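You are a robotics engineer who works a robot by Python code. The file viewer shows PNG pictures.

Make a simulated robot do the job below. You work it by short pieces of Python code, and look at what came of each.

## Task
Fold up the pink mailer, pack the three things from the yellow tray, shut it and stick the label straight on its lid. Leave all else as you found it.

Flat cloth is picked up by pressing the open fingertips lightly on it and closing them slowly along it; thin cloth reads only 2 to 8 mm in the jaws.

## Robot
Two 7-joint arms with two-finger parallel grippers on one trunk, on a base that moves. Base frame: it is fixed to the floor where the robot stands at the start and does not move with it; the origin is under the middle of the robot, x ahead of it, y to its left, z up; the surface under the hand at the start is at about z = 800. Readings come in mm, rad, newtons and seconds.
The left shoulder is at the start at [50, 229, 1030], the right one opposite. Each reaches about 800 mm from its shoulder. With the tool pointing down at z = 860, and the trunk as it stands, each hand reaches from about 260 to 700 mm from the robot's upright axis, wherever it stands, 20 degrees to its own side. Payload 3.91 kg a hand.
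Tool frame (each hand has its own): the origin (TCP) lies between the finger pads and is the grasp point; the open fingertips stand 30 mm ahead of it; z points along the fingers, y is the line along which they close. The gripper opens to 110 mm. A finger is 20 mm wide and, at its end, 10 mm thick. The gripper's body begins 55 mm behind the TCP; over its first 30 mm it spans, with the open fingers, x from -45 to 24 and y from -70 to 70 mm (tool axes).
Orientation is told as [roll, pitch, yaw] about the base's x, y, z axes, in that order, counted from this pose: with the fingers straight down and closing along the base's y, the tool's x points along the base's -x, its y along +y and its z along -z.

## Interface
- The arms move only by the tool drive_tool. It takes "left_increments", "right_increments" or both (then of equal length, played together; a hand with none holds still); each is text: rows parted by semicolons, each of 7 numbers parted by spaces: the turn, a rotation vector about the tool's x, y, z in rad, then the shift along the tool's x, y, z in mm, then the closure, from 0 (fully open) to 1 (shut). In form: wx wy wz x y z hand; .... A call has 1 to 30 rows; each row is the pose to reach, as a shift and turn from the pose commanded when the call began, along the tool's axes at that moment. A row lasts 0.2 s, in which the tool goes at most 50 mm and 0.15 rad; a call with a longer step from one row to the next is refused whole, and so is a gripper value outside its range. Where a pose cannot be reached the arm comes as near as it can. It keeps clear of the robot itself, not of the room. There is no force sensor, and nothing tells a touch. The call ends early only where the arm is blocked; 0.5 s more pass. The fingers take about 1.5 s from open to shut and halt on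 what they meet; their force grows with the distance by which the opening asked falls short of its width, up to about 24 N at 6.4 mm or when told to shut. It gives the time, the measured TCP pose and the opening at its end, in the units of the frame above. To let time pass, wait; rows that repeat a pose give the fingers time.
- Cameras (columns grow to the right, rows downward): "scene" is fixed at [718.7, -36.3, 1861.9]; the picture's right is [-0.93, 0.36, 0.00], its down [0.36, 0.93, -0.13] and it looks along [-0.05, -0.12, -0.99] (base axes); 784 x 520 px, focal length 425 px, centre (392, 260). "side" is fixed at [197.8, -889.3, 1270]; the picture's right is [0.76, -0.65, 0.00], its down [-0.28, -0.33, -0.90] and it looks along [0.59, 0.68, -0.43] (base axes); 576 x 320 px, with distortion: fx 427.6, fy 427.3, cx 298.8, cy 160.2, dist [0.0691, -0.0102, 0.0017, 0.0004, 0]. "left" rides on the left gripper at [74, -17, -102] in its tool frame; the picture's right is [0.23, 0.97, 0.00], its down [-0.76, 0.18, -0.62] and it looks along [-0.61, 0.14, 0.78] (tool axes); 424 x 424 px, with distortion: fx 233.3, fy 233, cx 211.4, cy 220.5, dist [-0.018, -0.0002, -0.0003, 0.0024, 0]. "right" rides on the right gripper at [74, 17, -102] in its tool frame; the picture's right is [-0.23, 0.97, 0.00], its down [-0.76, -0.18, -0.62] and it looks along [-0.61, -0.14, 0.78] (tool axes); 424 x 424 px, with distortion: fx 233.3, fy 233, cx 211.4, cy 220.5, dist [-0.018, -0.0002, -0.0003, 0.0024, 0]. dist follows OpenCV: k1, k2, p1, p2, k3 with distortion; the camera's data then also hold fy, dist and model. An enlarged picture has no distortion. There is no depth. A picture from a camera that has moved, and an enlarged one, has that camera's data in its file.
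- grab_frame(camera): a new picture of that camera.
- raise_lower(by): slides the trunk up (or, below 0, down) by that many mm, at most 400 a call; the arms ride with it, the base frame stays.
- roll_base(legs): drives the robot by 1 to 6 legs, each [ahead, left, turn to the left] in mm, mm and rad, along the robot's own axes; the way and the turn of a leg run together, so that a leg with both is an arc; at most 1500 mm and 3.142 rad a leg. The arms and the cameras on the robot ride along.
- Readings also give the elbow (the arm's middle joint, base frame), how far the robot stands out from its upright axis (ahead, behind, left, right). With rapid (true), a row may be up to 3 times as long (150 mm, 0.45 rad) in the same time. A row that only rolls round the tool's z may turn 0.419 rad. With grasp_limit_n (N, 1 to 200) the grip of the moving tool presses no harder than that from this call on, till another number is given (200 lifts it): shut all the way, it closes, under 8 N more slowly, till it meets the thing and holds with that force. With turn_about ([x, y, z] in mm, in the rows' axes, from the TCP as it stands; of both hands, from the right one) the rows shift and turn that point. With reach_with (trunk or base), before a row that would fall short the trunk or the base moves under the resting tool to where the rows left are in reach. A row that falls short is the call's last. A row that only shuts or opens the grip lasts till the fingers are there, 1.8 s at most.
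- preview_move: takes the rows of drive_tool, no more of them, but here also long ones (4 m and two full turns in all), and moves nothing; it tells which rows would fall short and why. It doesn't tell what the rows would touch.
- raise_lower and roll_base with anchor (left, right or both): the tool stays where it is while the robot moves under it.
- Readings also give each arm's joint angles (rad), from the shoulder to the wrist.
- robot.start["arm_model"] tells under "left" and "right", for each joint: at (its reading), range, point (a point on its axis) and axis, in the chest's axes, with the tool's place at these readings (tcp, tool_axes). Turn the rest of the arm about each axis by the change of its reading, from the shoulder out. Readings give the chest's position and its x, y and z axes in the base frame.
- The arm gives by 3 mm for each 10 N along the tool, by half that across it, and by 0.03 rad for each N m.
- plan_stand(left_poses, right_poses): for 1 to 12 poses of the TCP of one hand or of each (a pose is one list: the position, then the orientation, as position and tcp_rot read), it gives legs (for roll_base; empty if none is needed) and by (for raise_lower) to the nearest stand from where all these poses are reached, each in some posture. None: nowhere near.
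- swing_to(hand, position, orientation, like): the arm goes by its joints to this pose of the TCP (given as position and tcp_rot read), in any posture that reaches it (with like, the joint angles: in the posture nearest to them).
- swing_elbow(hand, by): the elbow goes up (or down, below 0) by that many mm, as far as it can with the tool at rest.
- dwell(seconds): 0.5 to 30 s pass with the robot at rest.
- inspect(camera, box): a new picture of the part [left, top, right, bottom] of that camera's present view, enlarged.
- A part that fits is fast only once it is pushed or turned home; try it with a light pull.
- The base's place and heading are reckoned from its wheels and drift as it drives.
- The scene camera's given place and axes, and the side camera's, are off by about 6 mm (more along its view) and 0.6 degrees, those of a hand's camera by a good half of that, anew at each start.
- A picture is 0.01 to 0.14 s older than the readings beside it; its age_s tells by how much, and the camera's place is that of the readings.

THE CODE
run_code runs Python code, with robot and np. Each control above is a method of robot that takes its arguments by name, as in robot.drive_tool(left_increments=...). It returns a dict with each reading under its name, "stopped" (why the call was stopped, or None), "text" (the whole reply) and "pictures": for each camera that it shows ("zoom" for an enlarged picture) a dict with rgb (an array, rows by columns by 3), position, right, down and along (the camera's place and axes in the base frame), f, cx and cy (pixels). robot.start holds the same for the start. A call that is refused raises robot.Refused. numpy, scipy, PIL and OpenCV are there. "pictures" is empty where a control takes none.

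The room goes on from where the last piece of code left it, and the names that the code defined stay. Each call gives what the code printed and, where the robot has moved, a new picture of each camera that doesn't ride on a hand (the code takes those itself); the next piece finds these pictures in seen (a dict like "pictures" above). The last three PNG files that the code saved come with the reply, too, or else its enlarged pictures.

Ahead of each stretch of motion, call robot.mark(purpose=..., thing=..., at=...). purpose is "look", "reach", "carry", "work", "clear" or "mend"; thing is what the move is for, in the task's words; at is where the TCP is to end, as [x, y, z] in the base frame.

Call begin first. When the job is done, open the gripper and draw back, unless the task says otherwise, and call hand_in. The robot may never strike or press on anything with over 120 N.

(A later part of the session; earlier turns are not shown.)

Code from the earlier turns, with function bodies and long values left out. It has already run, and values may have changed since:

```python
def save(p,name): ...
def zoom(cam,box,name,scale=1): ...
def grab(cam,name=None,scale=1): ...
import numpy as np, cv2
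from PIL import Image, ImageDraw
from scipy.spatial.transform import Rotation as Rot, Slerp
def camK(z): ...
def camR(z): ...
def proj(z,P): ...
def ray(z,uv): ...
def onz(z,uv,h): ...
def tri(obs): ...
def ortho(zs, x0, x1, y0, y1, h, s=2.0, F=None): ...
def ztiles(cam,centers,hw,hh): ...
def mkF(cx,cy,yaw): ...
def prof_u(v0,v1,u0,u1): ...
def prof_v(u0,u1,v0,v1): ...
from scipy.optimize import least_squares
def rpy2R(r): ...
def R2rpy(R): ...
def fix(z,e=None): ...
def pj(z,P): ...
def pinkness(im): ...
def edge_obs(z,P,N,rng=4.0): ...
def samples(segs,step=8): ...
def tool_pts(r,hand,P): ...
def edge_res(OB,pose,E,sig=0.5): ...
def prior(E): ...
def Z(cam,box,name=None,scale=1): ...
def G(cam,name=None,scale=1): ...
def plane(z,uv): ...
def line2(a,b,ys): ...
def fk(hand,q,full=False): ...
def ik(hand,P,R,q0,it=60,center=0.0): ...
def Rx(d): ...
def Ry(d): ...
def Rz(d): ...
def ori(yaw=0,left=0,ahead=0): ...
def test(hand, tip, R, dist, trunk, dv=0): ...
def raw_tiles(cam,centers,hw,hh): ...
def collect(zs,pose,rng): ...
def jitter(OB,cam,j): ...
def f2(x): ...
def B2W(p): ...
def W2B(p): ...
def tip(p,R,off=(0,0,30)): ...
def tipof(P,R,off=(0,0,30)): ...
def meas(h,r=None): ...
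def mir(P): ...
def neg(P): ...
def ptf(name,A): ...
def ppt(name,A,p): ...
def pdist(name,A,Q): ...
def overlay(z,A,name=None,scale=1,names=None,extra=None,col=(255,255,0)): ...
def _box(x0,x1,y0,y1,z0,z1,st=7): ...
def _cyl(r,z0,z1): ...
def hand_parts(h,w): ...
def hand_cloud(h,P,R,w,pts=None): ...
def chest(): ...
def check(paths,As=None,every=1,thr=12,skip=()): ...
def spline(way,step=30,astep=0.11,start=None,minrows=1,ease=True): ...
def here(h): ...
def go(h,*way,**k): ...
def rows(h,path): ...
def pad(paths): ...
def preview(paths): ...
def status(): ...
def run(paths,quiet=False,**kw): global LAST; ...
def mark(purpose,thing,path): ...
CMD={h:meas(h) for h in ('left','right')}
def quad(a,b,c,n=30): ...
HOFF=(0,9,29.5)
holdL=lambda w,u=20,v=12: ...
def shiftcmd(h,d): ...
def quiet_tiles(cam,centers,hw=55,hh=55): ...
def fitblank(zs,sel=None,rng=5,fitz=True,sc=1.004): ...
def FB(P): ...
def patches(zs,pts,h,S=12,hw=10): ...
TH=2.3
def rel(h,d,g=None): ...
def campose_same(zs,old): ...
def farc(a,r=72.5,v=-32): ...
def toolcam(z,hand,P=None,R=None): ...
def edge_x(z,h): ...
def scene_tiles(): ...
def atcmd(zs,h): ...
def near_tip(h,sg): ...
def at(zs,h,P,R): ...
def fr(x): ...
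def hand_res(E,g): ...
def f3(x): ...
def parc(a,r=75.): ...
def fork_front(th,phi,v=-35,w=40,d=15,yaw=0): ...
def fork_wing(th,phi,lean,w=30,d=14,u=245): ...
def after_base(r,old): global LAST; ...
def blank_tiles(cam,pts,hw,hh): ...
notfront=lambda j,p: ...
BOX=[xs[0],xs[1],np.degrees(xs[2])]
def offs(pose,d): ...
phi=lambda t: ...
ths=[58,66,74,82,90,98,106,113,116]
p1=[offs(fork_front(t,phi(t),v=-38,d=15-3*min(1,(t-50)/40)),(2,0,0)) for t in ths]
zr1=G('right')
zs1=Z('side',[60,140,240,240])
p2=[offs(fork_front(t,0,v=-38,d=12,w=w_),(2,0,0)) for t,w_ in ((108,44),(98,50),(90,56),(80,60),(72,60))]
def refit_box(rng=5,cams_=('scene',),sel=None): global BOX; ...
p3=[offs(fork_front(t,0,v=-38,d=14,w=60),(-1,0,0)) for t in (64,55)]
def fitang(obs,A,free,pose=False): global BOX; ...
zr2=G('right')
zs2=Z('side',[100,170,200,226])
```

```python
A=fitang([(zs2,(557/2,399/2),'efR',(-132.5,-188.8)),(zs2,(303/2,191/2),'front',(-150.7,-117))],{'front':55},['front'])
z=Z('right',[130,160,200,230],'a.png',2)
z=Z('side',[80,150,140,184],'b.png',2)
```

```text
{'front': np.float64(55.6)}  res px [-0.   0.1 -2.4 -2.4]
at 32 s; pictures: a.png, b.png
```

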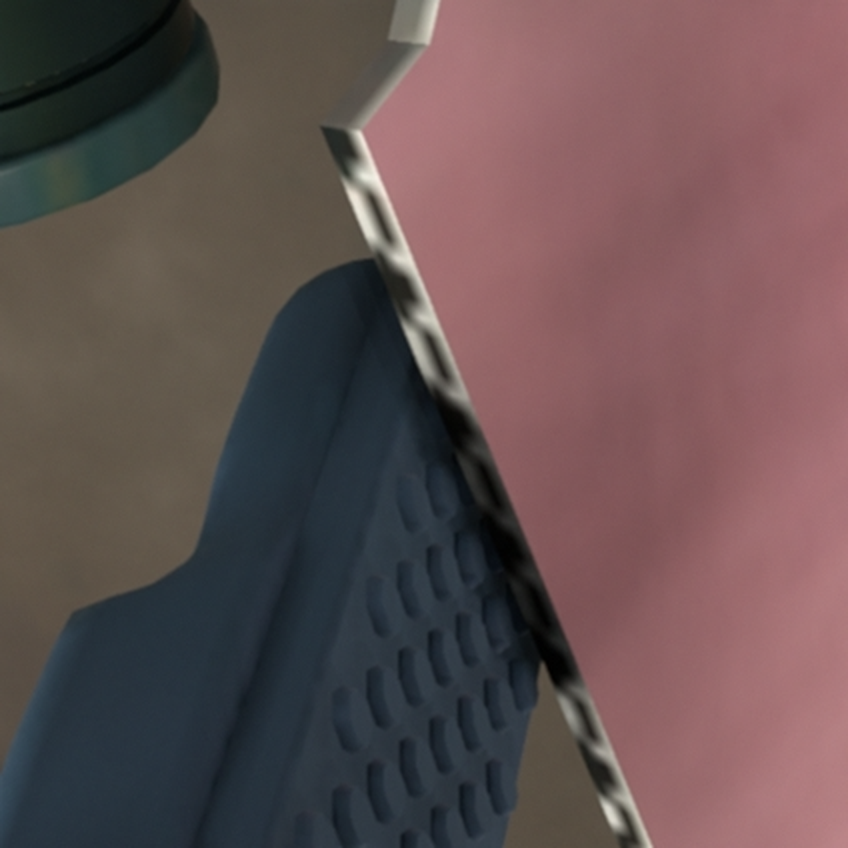

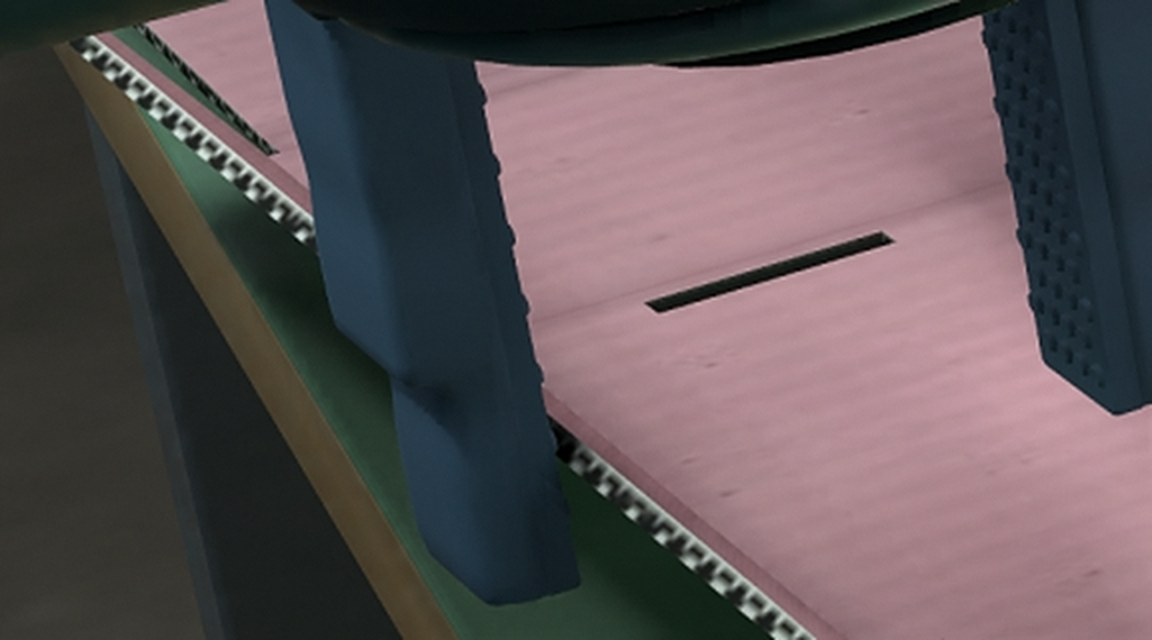

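```python
def push_front(th,lean,v=-38,w=60,d=14):
    R=ori(-90,-lean,0); t=np.radians(th); a=np.array([-np.cos(t),0,np.sin(t)]); n=np.array([-np.sin(t),0,-np.cos(t)])
    H=np.array([-76.3,v,TH/2])+n*TH/2; xo=-10*min(1,lean/10)
    if th<=90: return (*tip(H+75*a+[0,xo,0],R,(xo,-w/2,30-d)),1-w/110)
    return (*tip(H+(75-d)*a+[0,xo,0],R,(xo,-w/2,30)),1-w/110)
lean=lambda t:25*np.clip((t-80)/70,0,1)
print(tipof(*CMD['left'],HOFF),tipof(*meas('left'),HOFF))
hop=[rel('left',(2,0,6)),rel('left',(12,0,12)),rel('left',(25,0,10)),rel('left',(27,0,4)),rel('left',(27,0,1))]
ths=[62,74,86,98,110,122,134,146,157,166,171]
p4=[push_front(t,lean(t)) for t in ths]
check({'left':[hop[-1]],'right':p4},[{'front':t} for t in ths],thr=18,skip=('left fing table','left fing floor')); preview({'right':p4})
```

```text
[ 6.535 12.927 -4.4  ] [ 9.341 13.913  3.85 ]
reach {'left': (np.float64(0.71), 'j6', 10), 'right': (np.float64(0.49), 'j6', 0)}
close: {'right fing table': (11.8, 10), 'right fing floor': (9.5, 10), 'right fing front': (0.0, 10)}
every row is in reach
at 32 s; pictures: scene, side
```

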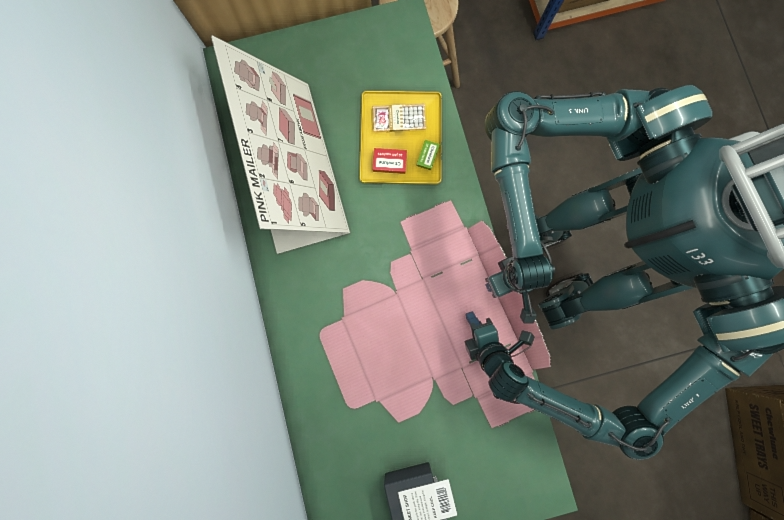

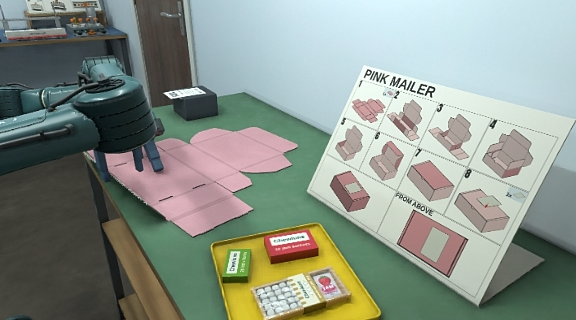

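```python
mark('reach','pink mailer',hop); run({'left':hop},quiet=True)
mark('work','pink mailer',p4); run({'right':p4})
zs2=Z('side',[100,150,244,230]); overlay(zs2,{'front':170},'b.png',2,names=['floor','front','efR','outR'])
overlay(G('left'),{'front':170},'a.png',2,names=['floor','front','efR','outR'])
```

```text
t 35.9 chest [23.1, -0.9, 1029.6]
left tip [32.8  7.8  9. ] meas-cmd [-0.1  2.3  6.8] [-0.009 -0.003  0.001] w 0.0 q [1.19, 0.46, -1.1, 1.31, 1.71, -1.3, 0.64]
right tip [ 15.1 -37.8  19.5] meas-cmd [1.5 1.2 3.5] [-0.003  0.004  0.002] w 61.0 q [1.5, 0.43, -1.5, 1.36, -1.35, 1.27, -0.73]
at 36 s; pictures: scene, side, b.png, a.png
```

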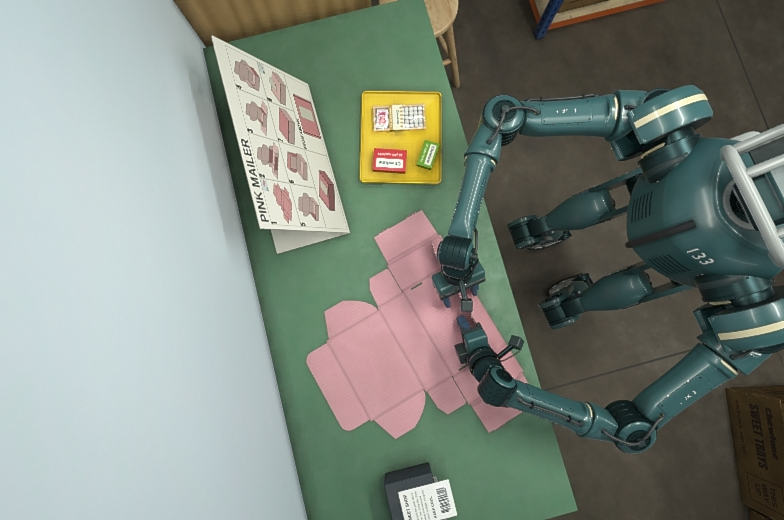

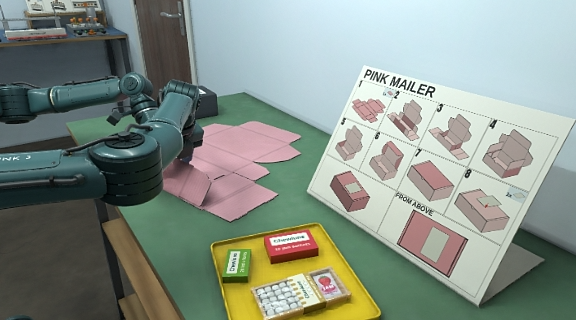

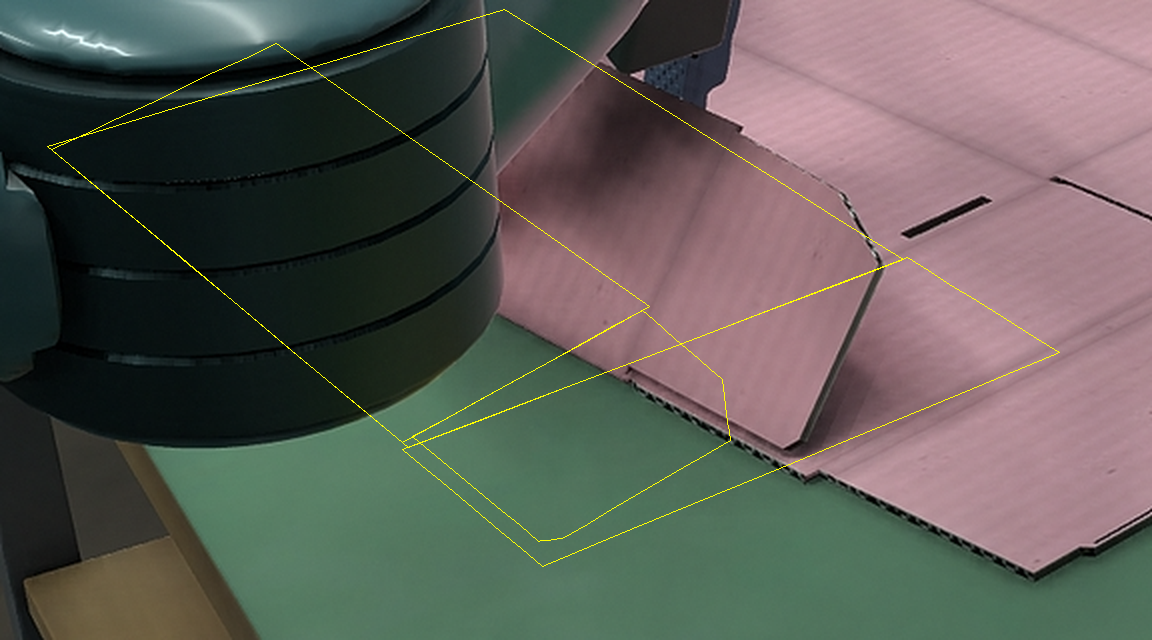

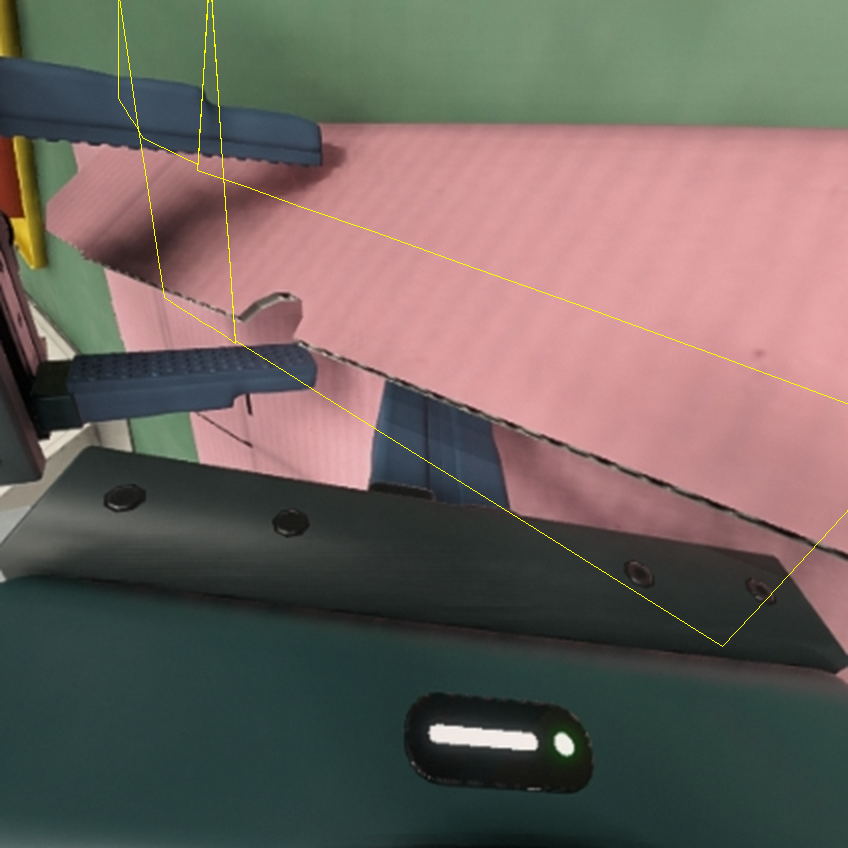

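```python
zc=Z('scene',[290,195,560,445]); 
Image.fromarray(zc['rgb']).resize((1176,780),Image.LANCZOS).save('a.png')
zc_full=G('scene')
A,Bn=fitang([(zc_full,(423,210),'inR',(-70.3,-274.3)),(zc_full,(374,238),'inR',(70.3,-274.3)),(zc_full,(394,438),'wingL',(269.3,174.3)),(zc_full,(488,431),'inL',(70.3,274.3))],{},[],pose=True)
BOX=Bn; refit_box(5); refit_box(3)
A=fitang([(zs2,(881/2,268/2),'efR',(-132.5,-188.8)),(zs2,(742/2,128/2),'front',(-150.7,-117))],{'front':130},['front'])
status(); print(near_tip('right',-1))
overlay(G('left'),A,'b.png',2,names=['floor','front','efR','outR']); overlay(G('right'),A,'c.png',2,names=['floor','front','efR','outR'])
```

```text
{} [580.8  19.    9.3] res px [-1.  -0.   0.4 -1.   0.9 -0.3 -0.3  1.3]
n [27, 39, 29, 26] pose [580.3  20. ] 9.6 top 802.2 sd [0.066 0.1   0.    0.01 ] rms 0.42
n [27, 40, 29, 27] pose [580.3  20.1] 9.6 top 802.2 sd [0.066 0.1   0.    0.01 ] rms 0.44
{'front': np.float64(128.4)}  res px [ 1.8 -0.5 -0.5 -1.6]
left tip [-10.9   9.1   9. ] meas-cmd [0.2 2.3 6.8] [-0.009 -0.003  0.001] w 0.0 q [1.19, 0.46, -1.1, 1.31, 1.71, -1.3, 0.64]
right tip [-34.  -34.1  19.5] meas-cmd [1.6 1.  3.5] [-0.003  0.004  0.002] w 61.0 q [1.5, 0.43, -1.5, 1.36, -1.35, 1.27, -0.73]
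[-64.3 -30.4  19.6]
at 36 s; pictures: a.png, b.png, c.png
```

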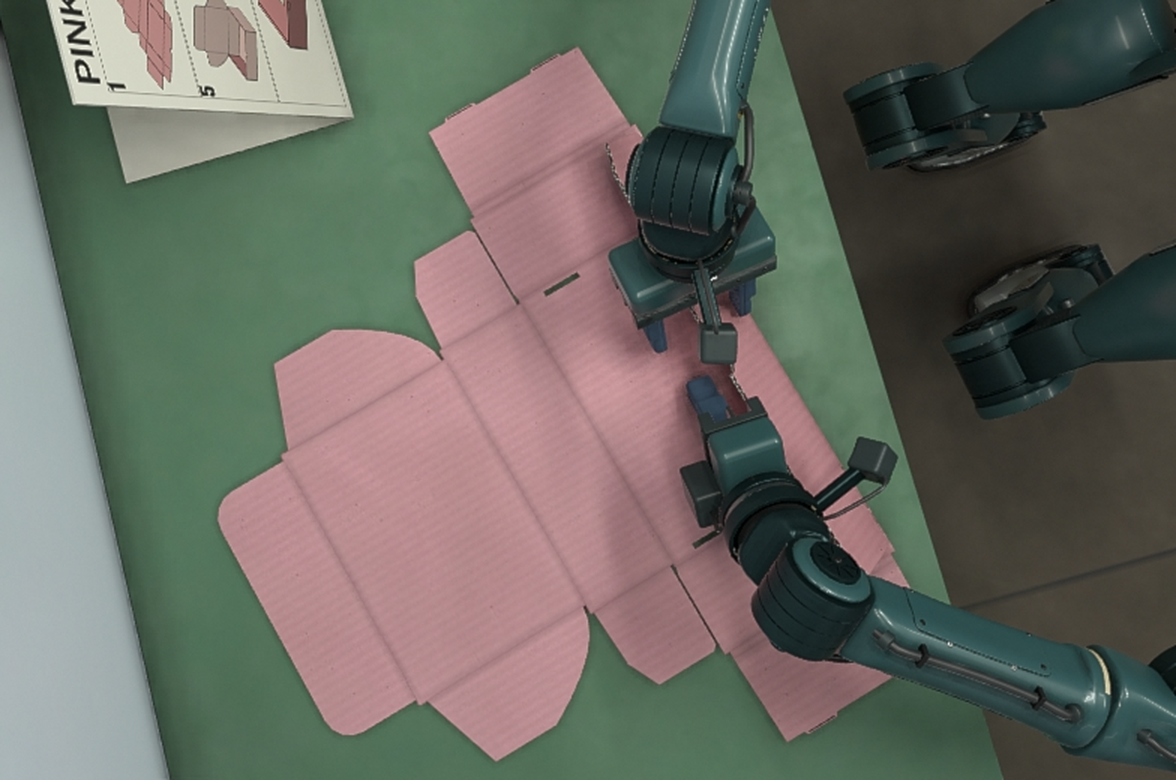

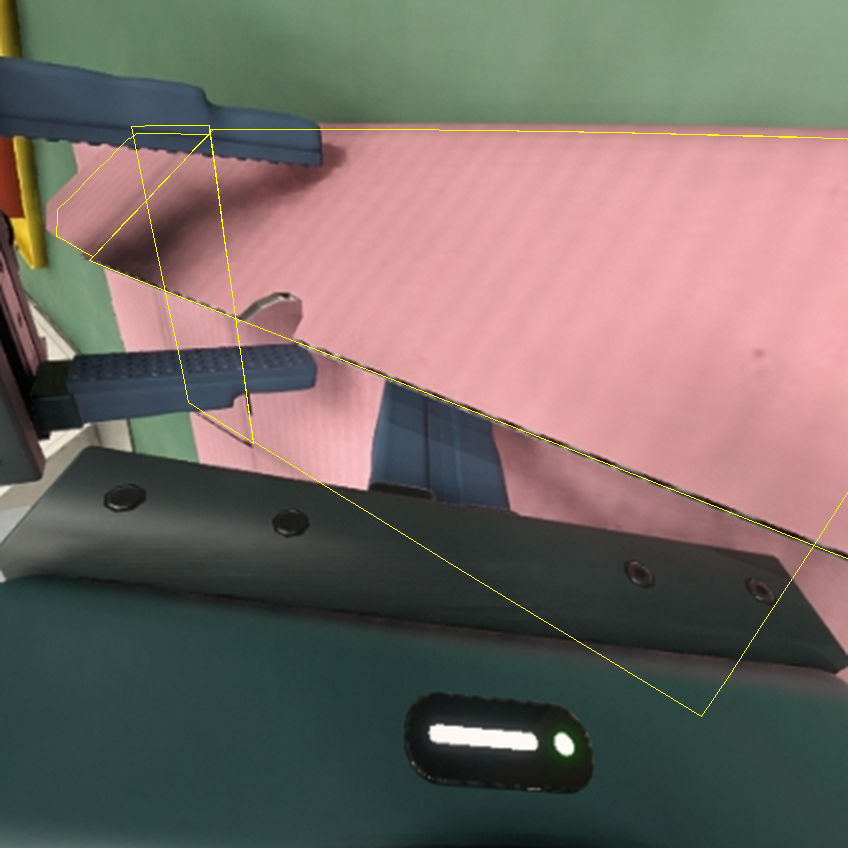

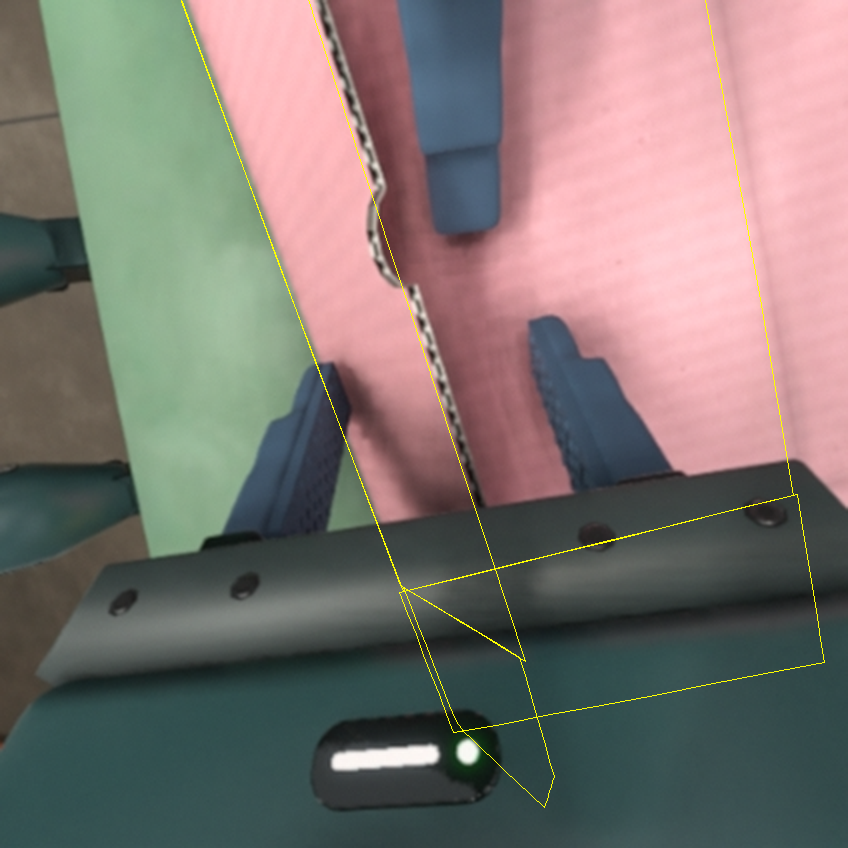

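```python
RL=ori(-90,-25,0); TOFF=(-10,-35,30.5)   # middle of the near finger's lowest tip edge
def top_front(th,dz=0,du=0,v=-45):
    p=ppt('front',{'front':th},(-151,v,-TH/2)); return (*tip(p+[du,0,dz],RL,TOFF),1-60/110)
def face_front(th,r,v=-45,gap=0):
    p=ppt('front',{'front':th},(-76-r,v,-TH/2-gap)); return (*tip(p,RL,(-10,-30,30.5)),1-60/110)
print(tipof(*CMD['right'],(-10,-30,30.5)))
p5=go('right',face_front(122,30,-41),face_front(120,55),face_front(120,72),top_front(120,0.5,-3),top_front(122,0,0),step=14)
check({'right':p5},[{'front':120}],thr=14,skip=('left fing table','left fing floor'))
mark('mend','pink mailer',p5); run({'right':p5})
refit_box(5)
zs2=Z('side',[150,150,246,203]); overlay(zs2,{'front':122},'b.png',2,names=['floor','front','efR','outR'])
overlay(G('left'),{'front':122},'a.png',2,names=['floor','front','efR','outR'])
```

```text
[-66.356 -40.132  11.375]
reach {'right': (np.float64(0.6), 'j6', 5)}
close: {'right fing front': (-1.1, 0)}
t 37.6 chest [23.5, 0.6, 1029.4]
left tip [-8.9  9.2  8.2] meas-cmd [2.2 2.4 6. ] [-0.008 -0.004  0.001] w 0.0 q [1.19, 0.47, -1.1, 1.31, 1.71, -1.3, 0.65]
right tip [ -1.1 -35.7  68.5] meas-cmd [ 1.4  0.5 -1.5] [-0.003  0.007  0.006] w 60.5 q [1.58, 0.3, -1.44, 1.08, -1.27, 1.44, -0.96]
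n [1, 2, 2, 7] pose [582.1  19.8] 9.57 top 802.2 sd [1.38  0.399 0.008 0.01 ] rms 2.75
at 38 s; pictures: scene, side, b.png, a.png
```

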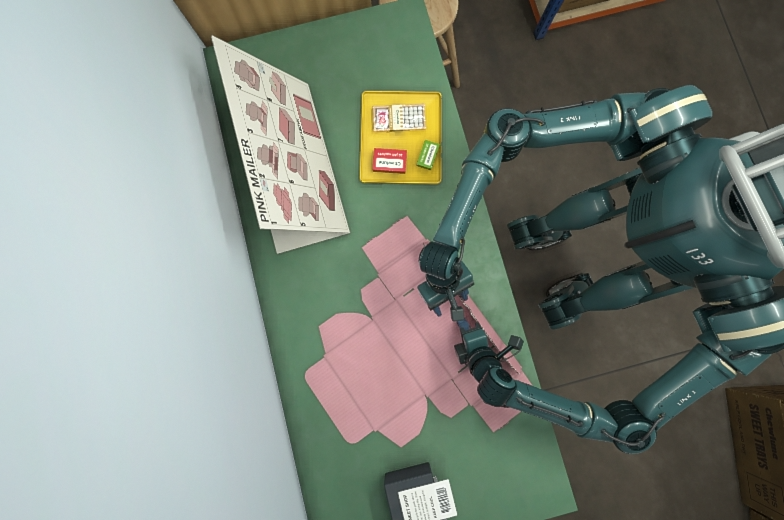

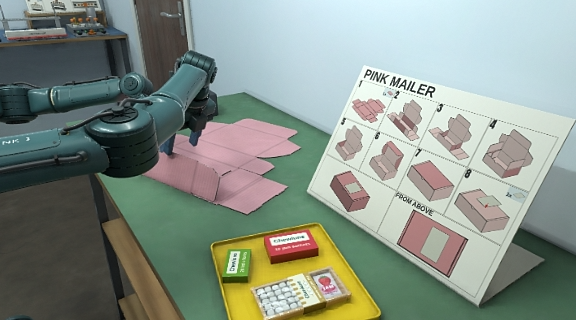

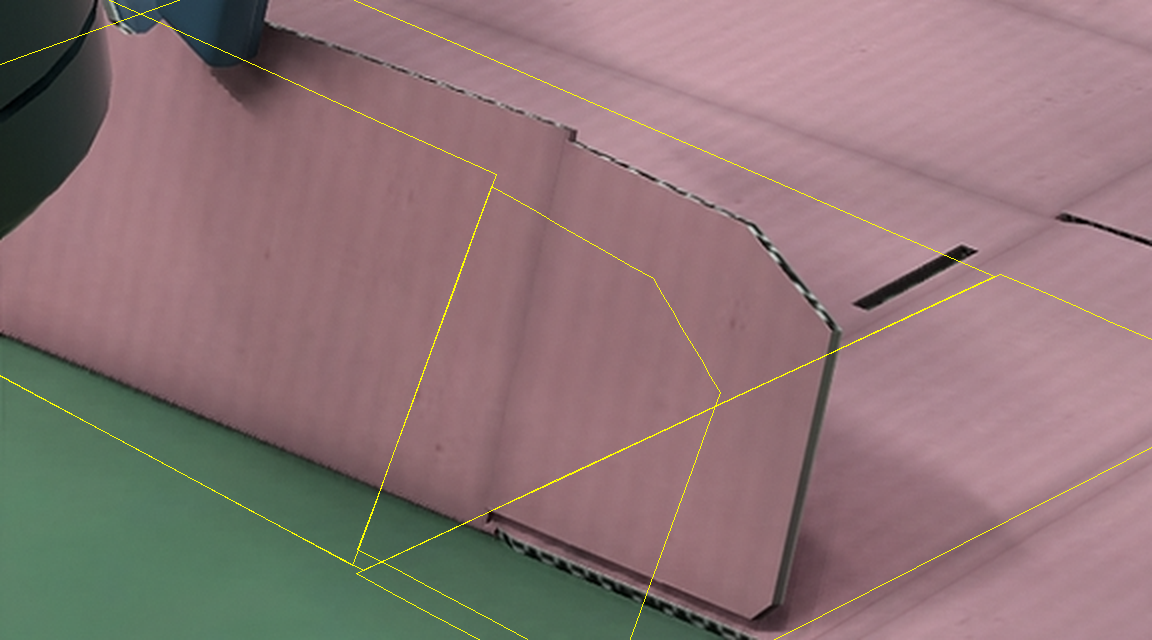

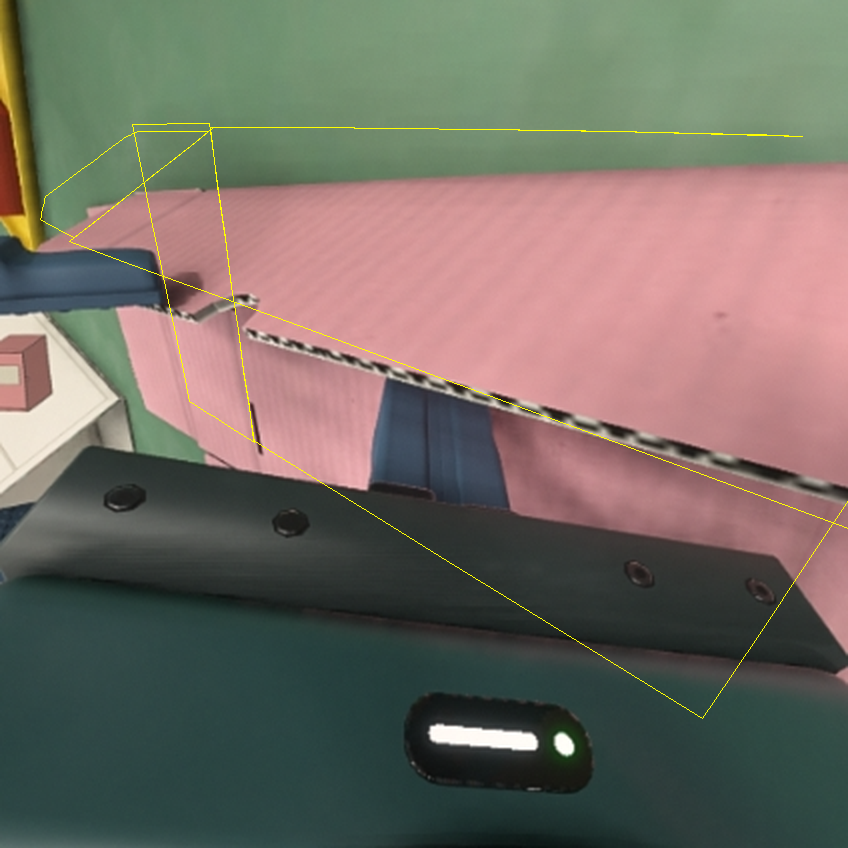

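```python
zc_full=G('scene')
A,Bn=fitang([(zc_full,(408,216),'inR',(-70.3,-274.3)),(zc_full,(363,247),'inR',(70.3,-274.3)),(zc_full,(403,447),'wingL',(269.3,174.3)),(zc_full,(495,432),'inL',(70.3,274.3))],{},[],pose=True)
BOX=Bn; refit_box(5); refit_box(3)
A=fitang([(zs2,(838/2,330/2),'efR',(-132.5,-188.8)),(zs2,(575/2,130/2),'front',(-150.7,-117))],{'front':110},['front']); ANG=A
status(); print(near_tip('right',-1), 'yaw of hands',[np.degrees(R2rpy(CMD[h][1])).round(1) for h in CMD])
def push_front(th,lean,v=-25,w=24,d=8):
    R=ori(-90,-lean,0); t=np.radians(th); a=np.array([-np.cos(t),0,np.sin(t)]); n=np.array([-np.sin(t),0,-np.cos(t)])
    H=np.array([-76.3,v,TH/2])+n*TH/2; xo=-10*min(1,lean/10)
    if th<=90: return (*tip(H+75*a+[0,xo,0],R,(xo,-w/2,30-d)),1-w/110)
    return (*tip(H+(75-d)*a+[0,xo,0],R,(xo,-w/2,30)),1-w/110)
back=go('right',push_front(95,25,-35,50,10),push_front(75,25,-30,45,12),push_front(52,25,-27,40,14),step=18)
RV=ori(0,0,0)
holdV=lambda u,v,w,R=None:(*tip((u,v,w),RV if R is None else R),1.0)
rep=[here('left')]*3+go('left',rel('left',(3,1,14)),holdV(15,28,22,ori(0,15,0)),holdV(30,35,12),holdV(30,35,5),step=18)
check({'left':rep,'right':back},[{'front':t} for t in np.linspace(108,62,len(back))],thr=14,skip=('left fing table','left fing floor')); preview({'left':rep,'right':back})
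ths=[62,74,86,98,110,122,134,146,157,166,172]
p4=[push_front(t,25+8*np.clip((t-100)/60,0,1)) for t in ths]
check({'left':[holdV(30,35,2)],'right':p4},[{'front':t} for t in ths],thr=18,skip=('left fing table','left fing floor'))
```

```text
{} [592.2  22.6  14.9] res px [ 0.1  0.1  0.2  0.7 -0.1 -0.4 -0.2 -0.4]
n [25, 39, 28, 18] pose [595.3  21.9] 14.8 top 802.2 sd [0.07  0.113 0.    0.01 ] rms 0.46
n [26, 39, 28, 27] pose [595.3  22. ] 14.78 top 802.2 sd [0.069 0.103 0.    0.01 ] rms 0.43
{'front': np.float64(113.9)}  res px [ 1.3  0.7 -0.9 -0.7]
left tip [-23.   11.9   8.2] meas-cmd [2.4 2.2 6. ] [-0.008 -0.004  0.001] w 0.0 q [1.19, 0.47, -1.1, 1.31, 1.71, -1.3, 0.65]
right tip [-19.3 -33.5  68.5] meas-cmd [ 1.5  0.4 -1.5] [-0.003  0.007  0.006] w 60.5 q [1.58, 0.3, -1.44, 1.08, -1.27, 1.44, -0.96]
[-49.4 -30.9  68.7] yaw of hands [array([-40. ,   0. ,  -2.9]), array([  0. ,  25. , -80.4])]
reach {'left': (np.float64(0.42), 'j6', 11), 'right': (np.float64(0.57), 'j6', 0)}
close: {'right fing front': (5.1, 0)}
every row is in reach
reach {'left': (np.float64(0.39), 'j6', 0), 'right': (np.float64(0.6), 'j6', 3)}
close: {'right fing table': (11.6, 10), 'right fing floor': (9.3, 10), 'right fing front': (0.0, 10), 'Lbody Rfing': (5.2, 6), 'Lbody Rcam': (8.2, 10), 'Lwrist Rcam': (-9.8, 6), 'Larm Rcam': (0.1, 6)}
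at 38 s; pictures: scene, side, 301_zoom.png, 302_zoom.png, 303_zoom.png
```

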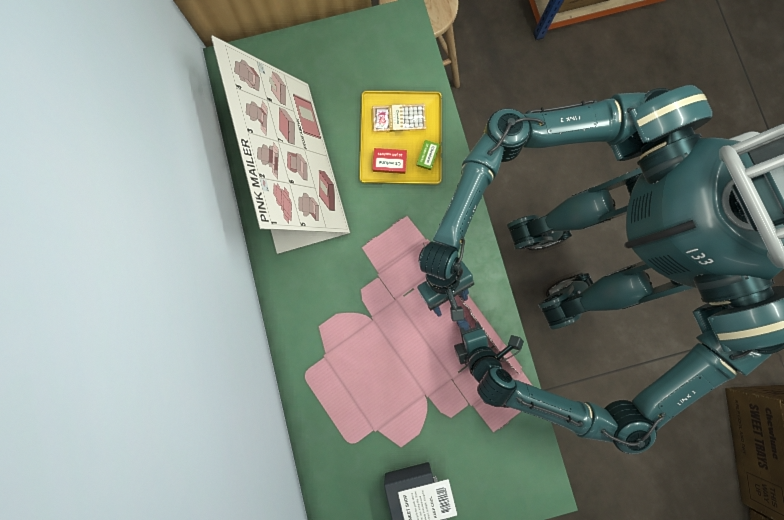

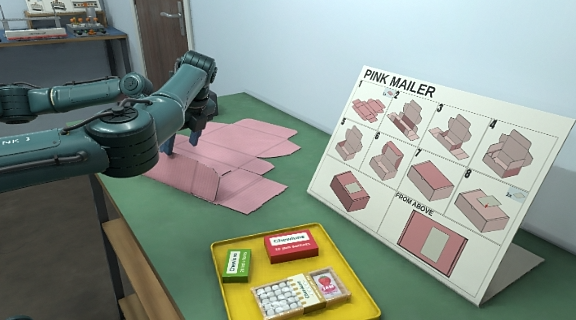

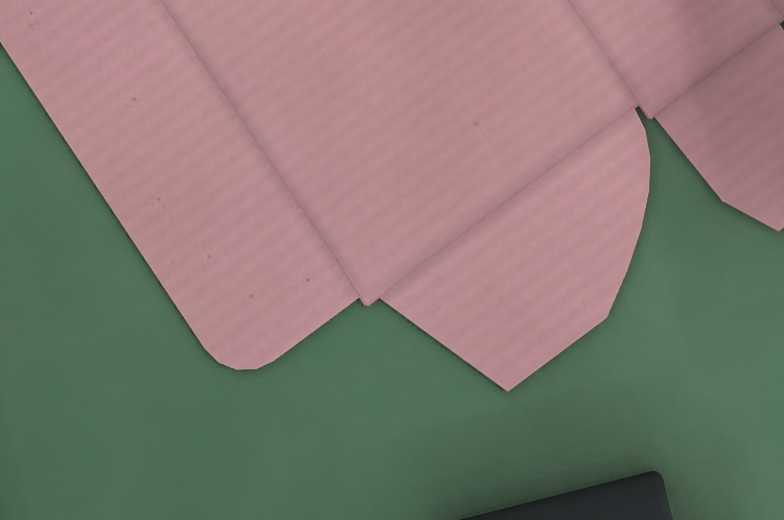

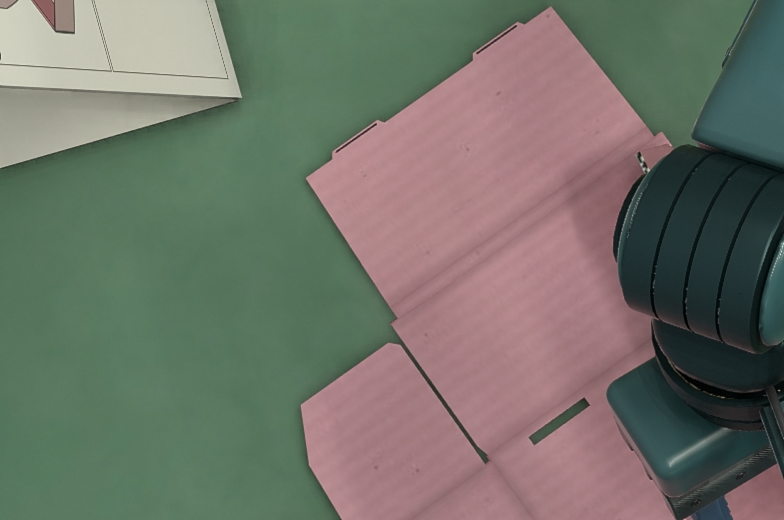

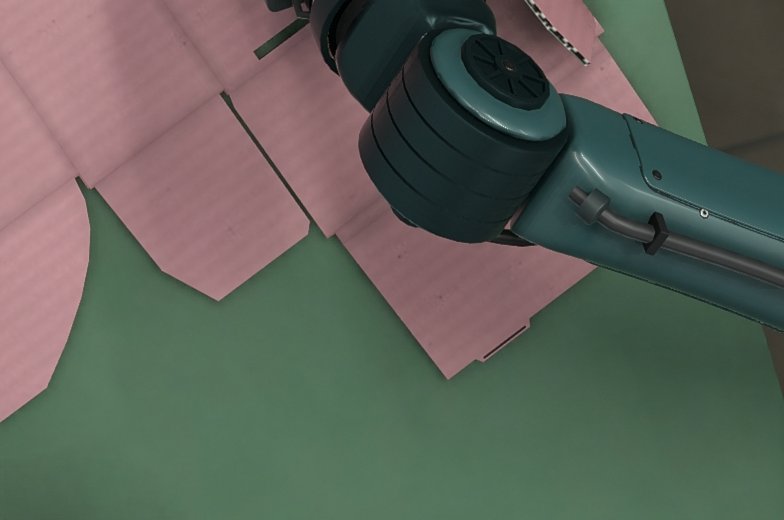

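```python
back=go('right',push_front(95,27,-35,50,10),push_front(75,29,-30,45,12),push_front(52,30,-27,40,14),step=18)
rep=[here('left')]*3+go('left',rel('left',(3,1,14)),holdV(15,33,22,ori(0,15,0)),holdV(30,45,13),holdV(30,45,7),step=18)
check({'left':rep,'right':back},[{'front':t} for t in np.linspace(108,62,len(back))],thr=14,skip=('left fing table','left fing floor'))
p4=[push_front(t,30+6*np.clip((t-70)/40,0,1)) for t in ths]
check({'left':[holdV(30,45,2)],'right':p4},[{'front':t} for t in ths],thr=18,skip=('left fing table','left fing floor'))
mark('mend','pink mailer',rep); run({'left':rep,'right':back})
refit_box(5)
zr2=G('right'); overlay(zr2,{'front':62},'a.png',2,names=['floor','front','efR','efL'])
zl2=G('left'); overlay(zl2,{'front':62},'b.png',2,names=['floor','front','efR','efL'])
zs2=Z('side',[130,150,250,217]); overlay(zs2,{'front':62},'c.png',2,names=['floor','front','efR'])
```

```text
reach {'left': (np.float64(0.42), 'j6', 12), 'right': (np.float64(0.58), 'j6', 0)}
close: {'right fing front': (5.0, 0)}
reach {'left': (np.float64(0.39), 'j6', 0), 'right': (np.float64(0.63), 'j6', 8)}
close: {'right fing table': (11.6, 10), 'right fing floor': (9.3, 10), 'right fing front': (0.0, 10), 'Lbody Rfing': (16.4, 6), 'Lwrist Rcam': (15.4, 7)}
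t 40.6 chest [23.7, 0.7, 1029.0]
left tip [30.5 46.6 12.7] meas-cmd [0.5 1.8 5.7] [-0.009 -0.002 -0.001] w 0.0 q [1.49, 0.18, -1.38, 0.95, 1.41, -1.66, 1.01]
right tip [-101.5  -20.5   51.5] meas-cmd [ 2.   1.  -0.9] [-0.005  0.002 -0.002] w 39.6 q [1.52, 0.53, -1.45, 1.53, -1.23, 1.31, -0.86]
n [26, 39, 28, 25] pose [595.4  22.6] 14.69 top 802.2 sd [0.069 0.1   0.    0.01 ] rms 0.42
at 41 s; pictures: scene, side, a.png, b.png, c.png
```

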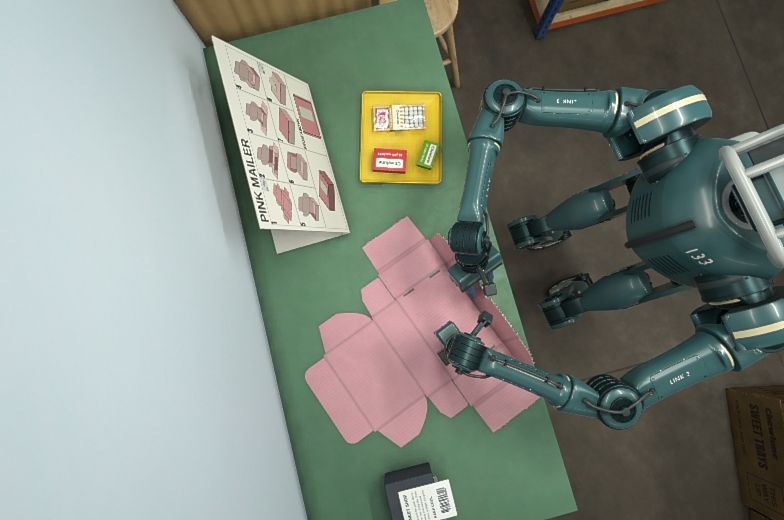

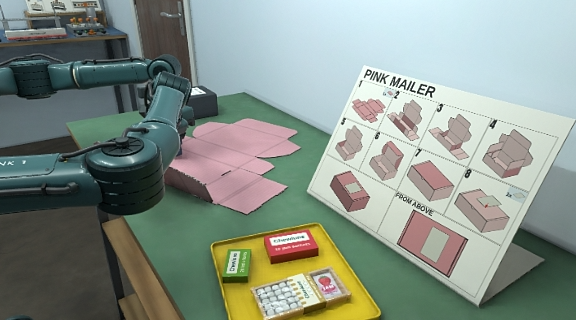

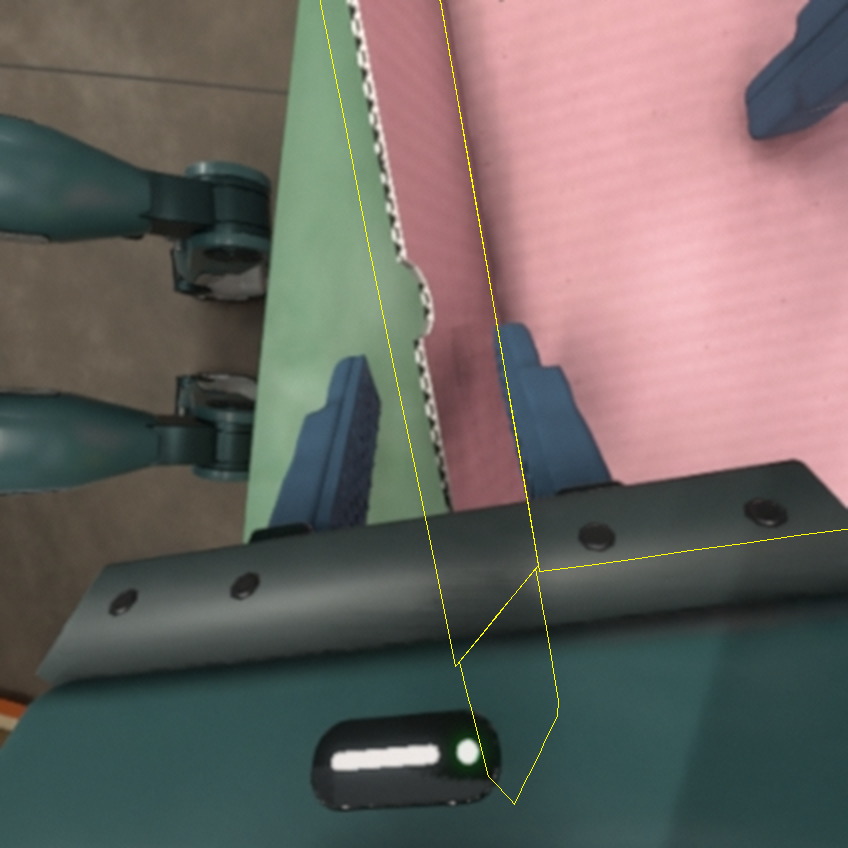

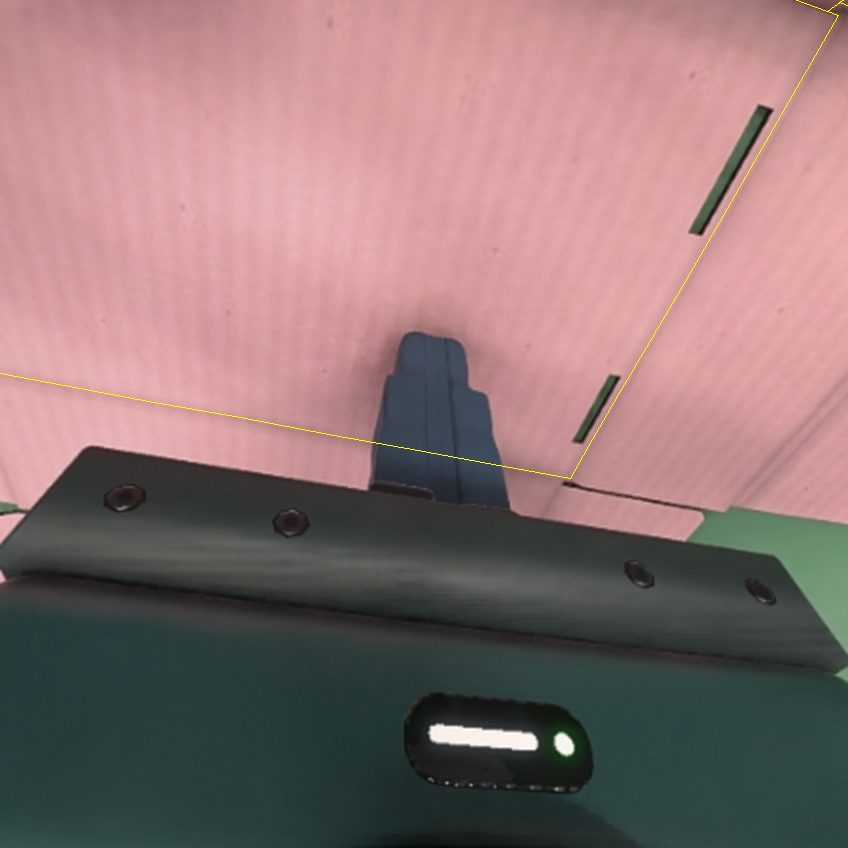

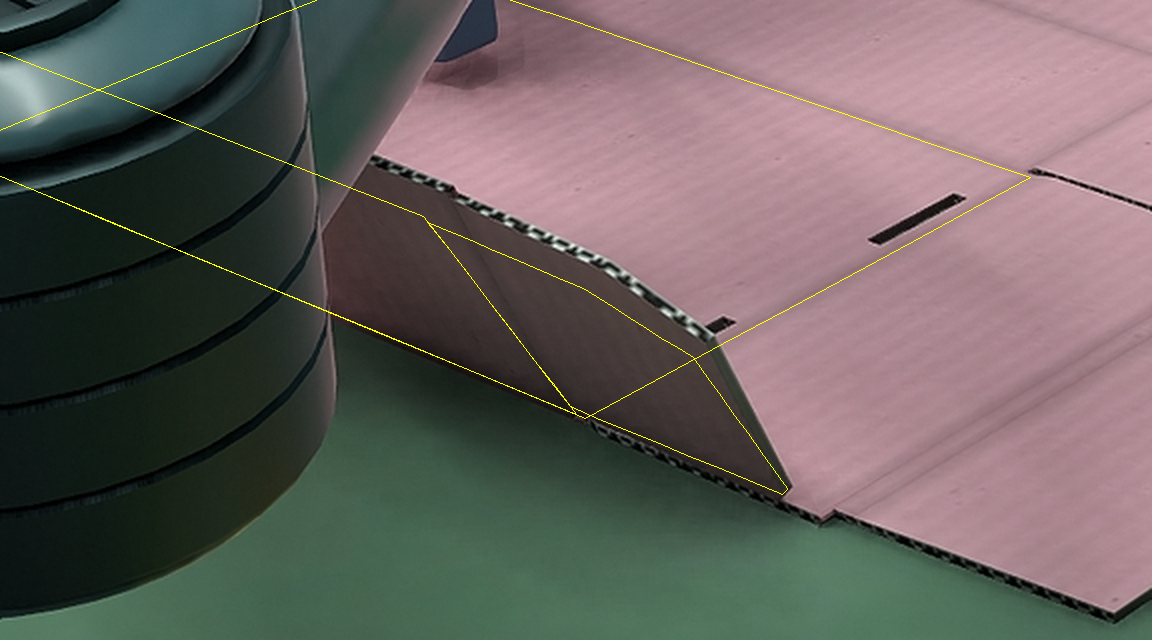

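```python
A=fitang([(zs2,(714/2,338/2),'efR',(-132.5,-188.8)),(zs2,(453/2,187/2),'front',(-150.7,-117))],{'front':70},['front']); ANG=A
def resync(h,frac=1.0):
    P,R=meas(h); P0,R0_=CMD[h]; rv=Rot.from_matrix(R@R0_.T).as_rotvec()
    CMD[h]=(P0+frac*(P-P0),Rot.from_rotvec(frac*rv).as_matrix()@R0_)
shiftcmd('left',(0.6,1.5,5.5)); CMD['left']=(CMD['left'][0],Rot.from_rotvec([-0.008,-0.002,0]).as_matrix()@CMD['left'][1])
shiftcmd('right',(1.1,0.9,-0.7)); CMD['right']=(CMD['right'][0],Rot.from_rotvec([-0.003,0.002,0.002]).as_matrix()@CMD['right'][1])
pL=go('left',holdV(30,45,TH-7.5),step=7)
ths=[62,74,86,98,110,122,133,142,148]
p4=[push_front(t,30+6*np.clip((t-70)/40,0,1),w=w_) for t,w_ in zip(ths,[36,30,24,24,24,24,24,24,24])]
pR=[here('right')]*(len(pL)-1)+p4
mark('work','pink mailer',p4); run({'left':pL,'right':pR})
refit_box(5)
zr2=G('right'); overlay(zr2,{'front':148},'a.png',2,names=['floor','front','efR','efL'])
zs2=Z('side',[130,150,250,217]); overlay(zs2,{'front':148},'c.png',2,names=['floor','front','efR'])
```

```text
{'front': np.float64(68.9)}  res px [-0.3 -1.7 -1.1  0. ]
t 43.2 chest [22.5, 0.1, 1029.0]
left tip [31.2 44.4  3.5] meas-cmd [ 1.  -0.6  8.7] [ 0.002 -0.005 -0.   ] w 0.0 q [1.47, 0.17, -1.39, 0.93, 1.39, -1.65, 1.0]
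right tip [-11.6 -26.8  48.9] meas-cmd [-3.4 -0.   5.3] [0.004 0.005 0.   ] w 25.6 q [1.48, 0.28, -1.38, 0.93, -1.15, 1.42, -1.21]
n [26, 39, 25, 26] pose [595.5  22.6] 14.7 top 802.2 sd [0.07  0.101 0.    0.01 ] rms 0.45
at 44 s; pictures: scene, side, a.png, c.png
```

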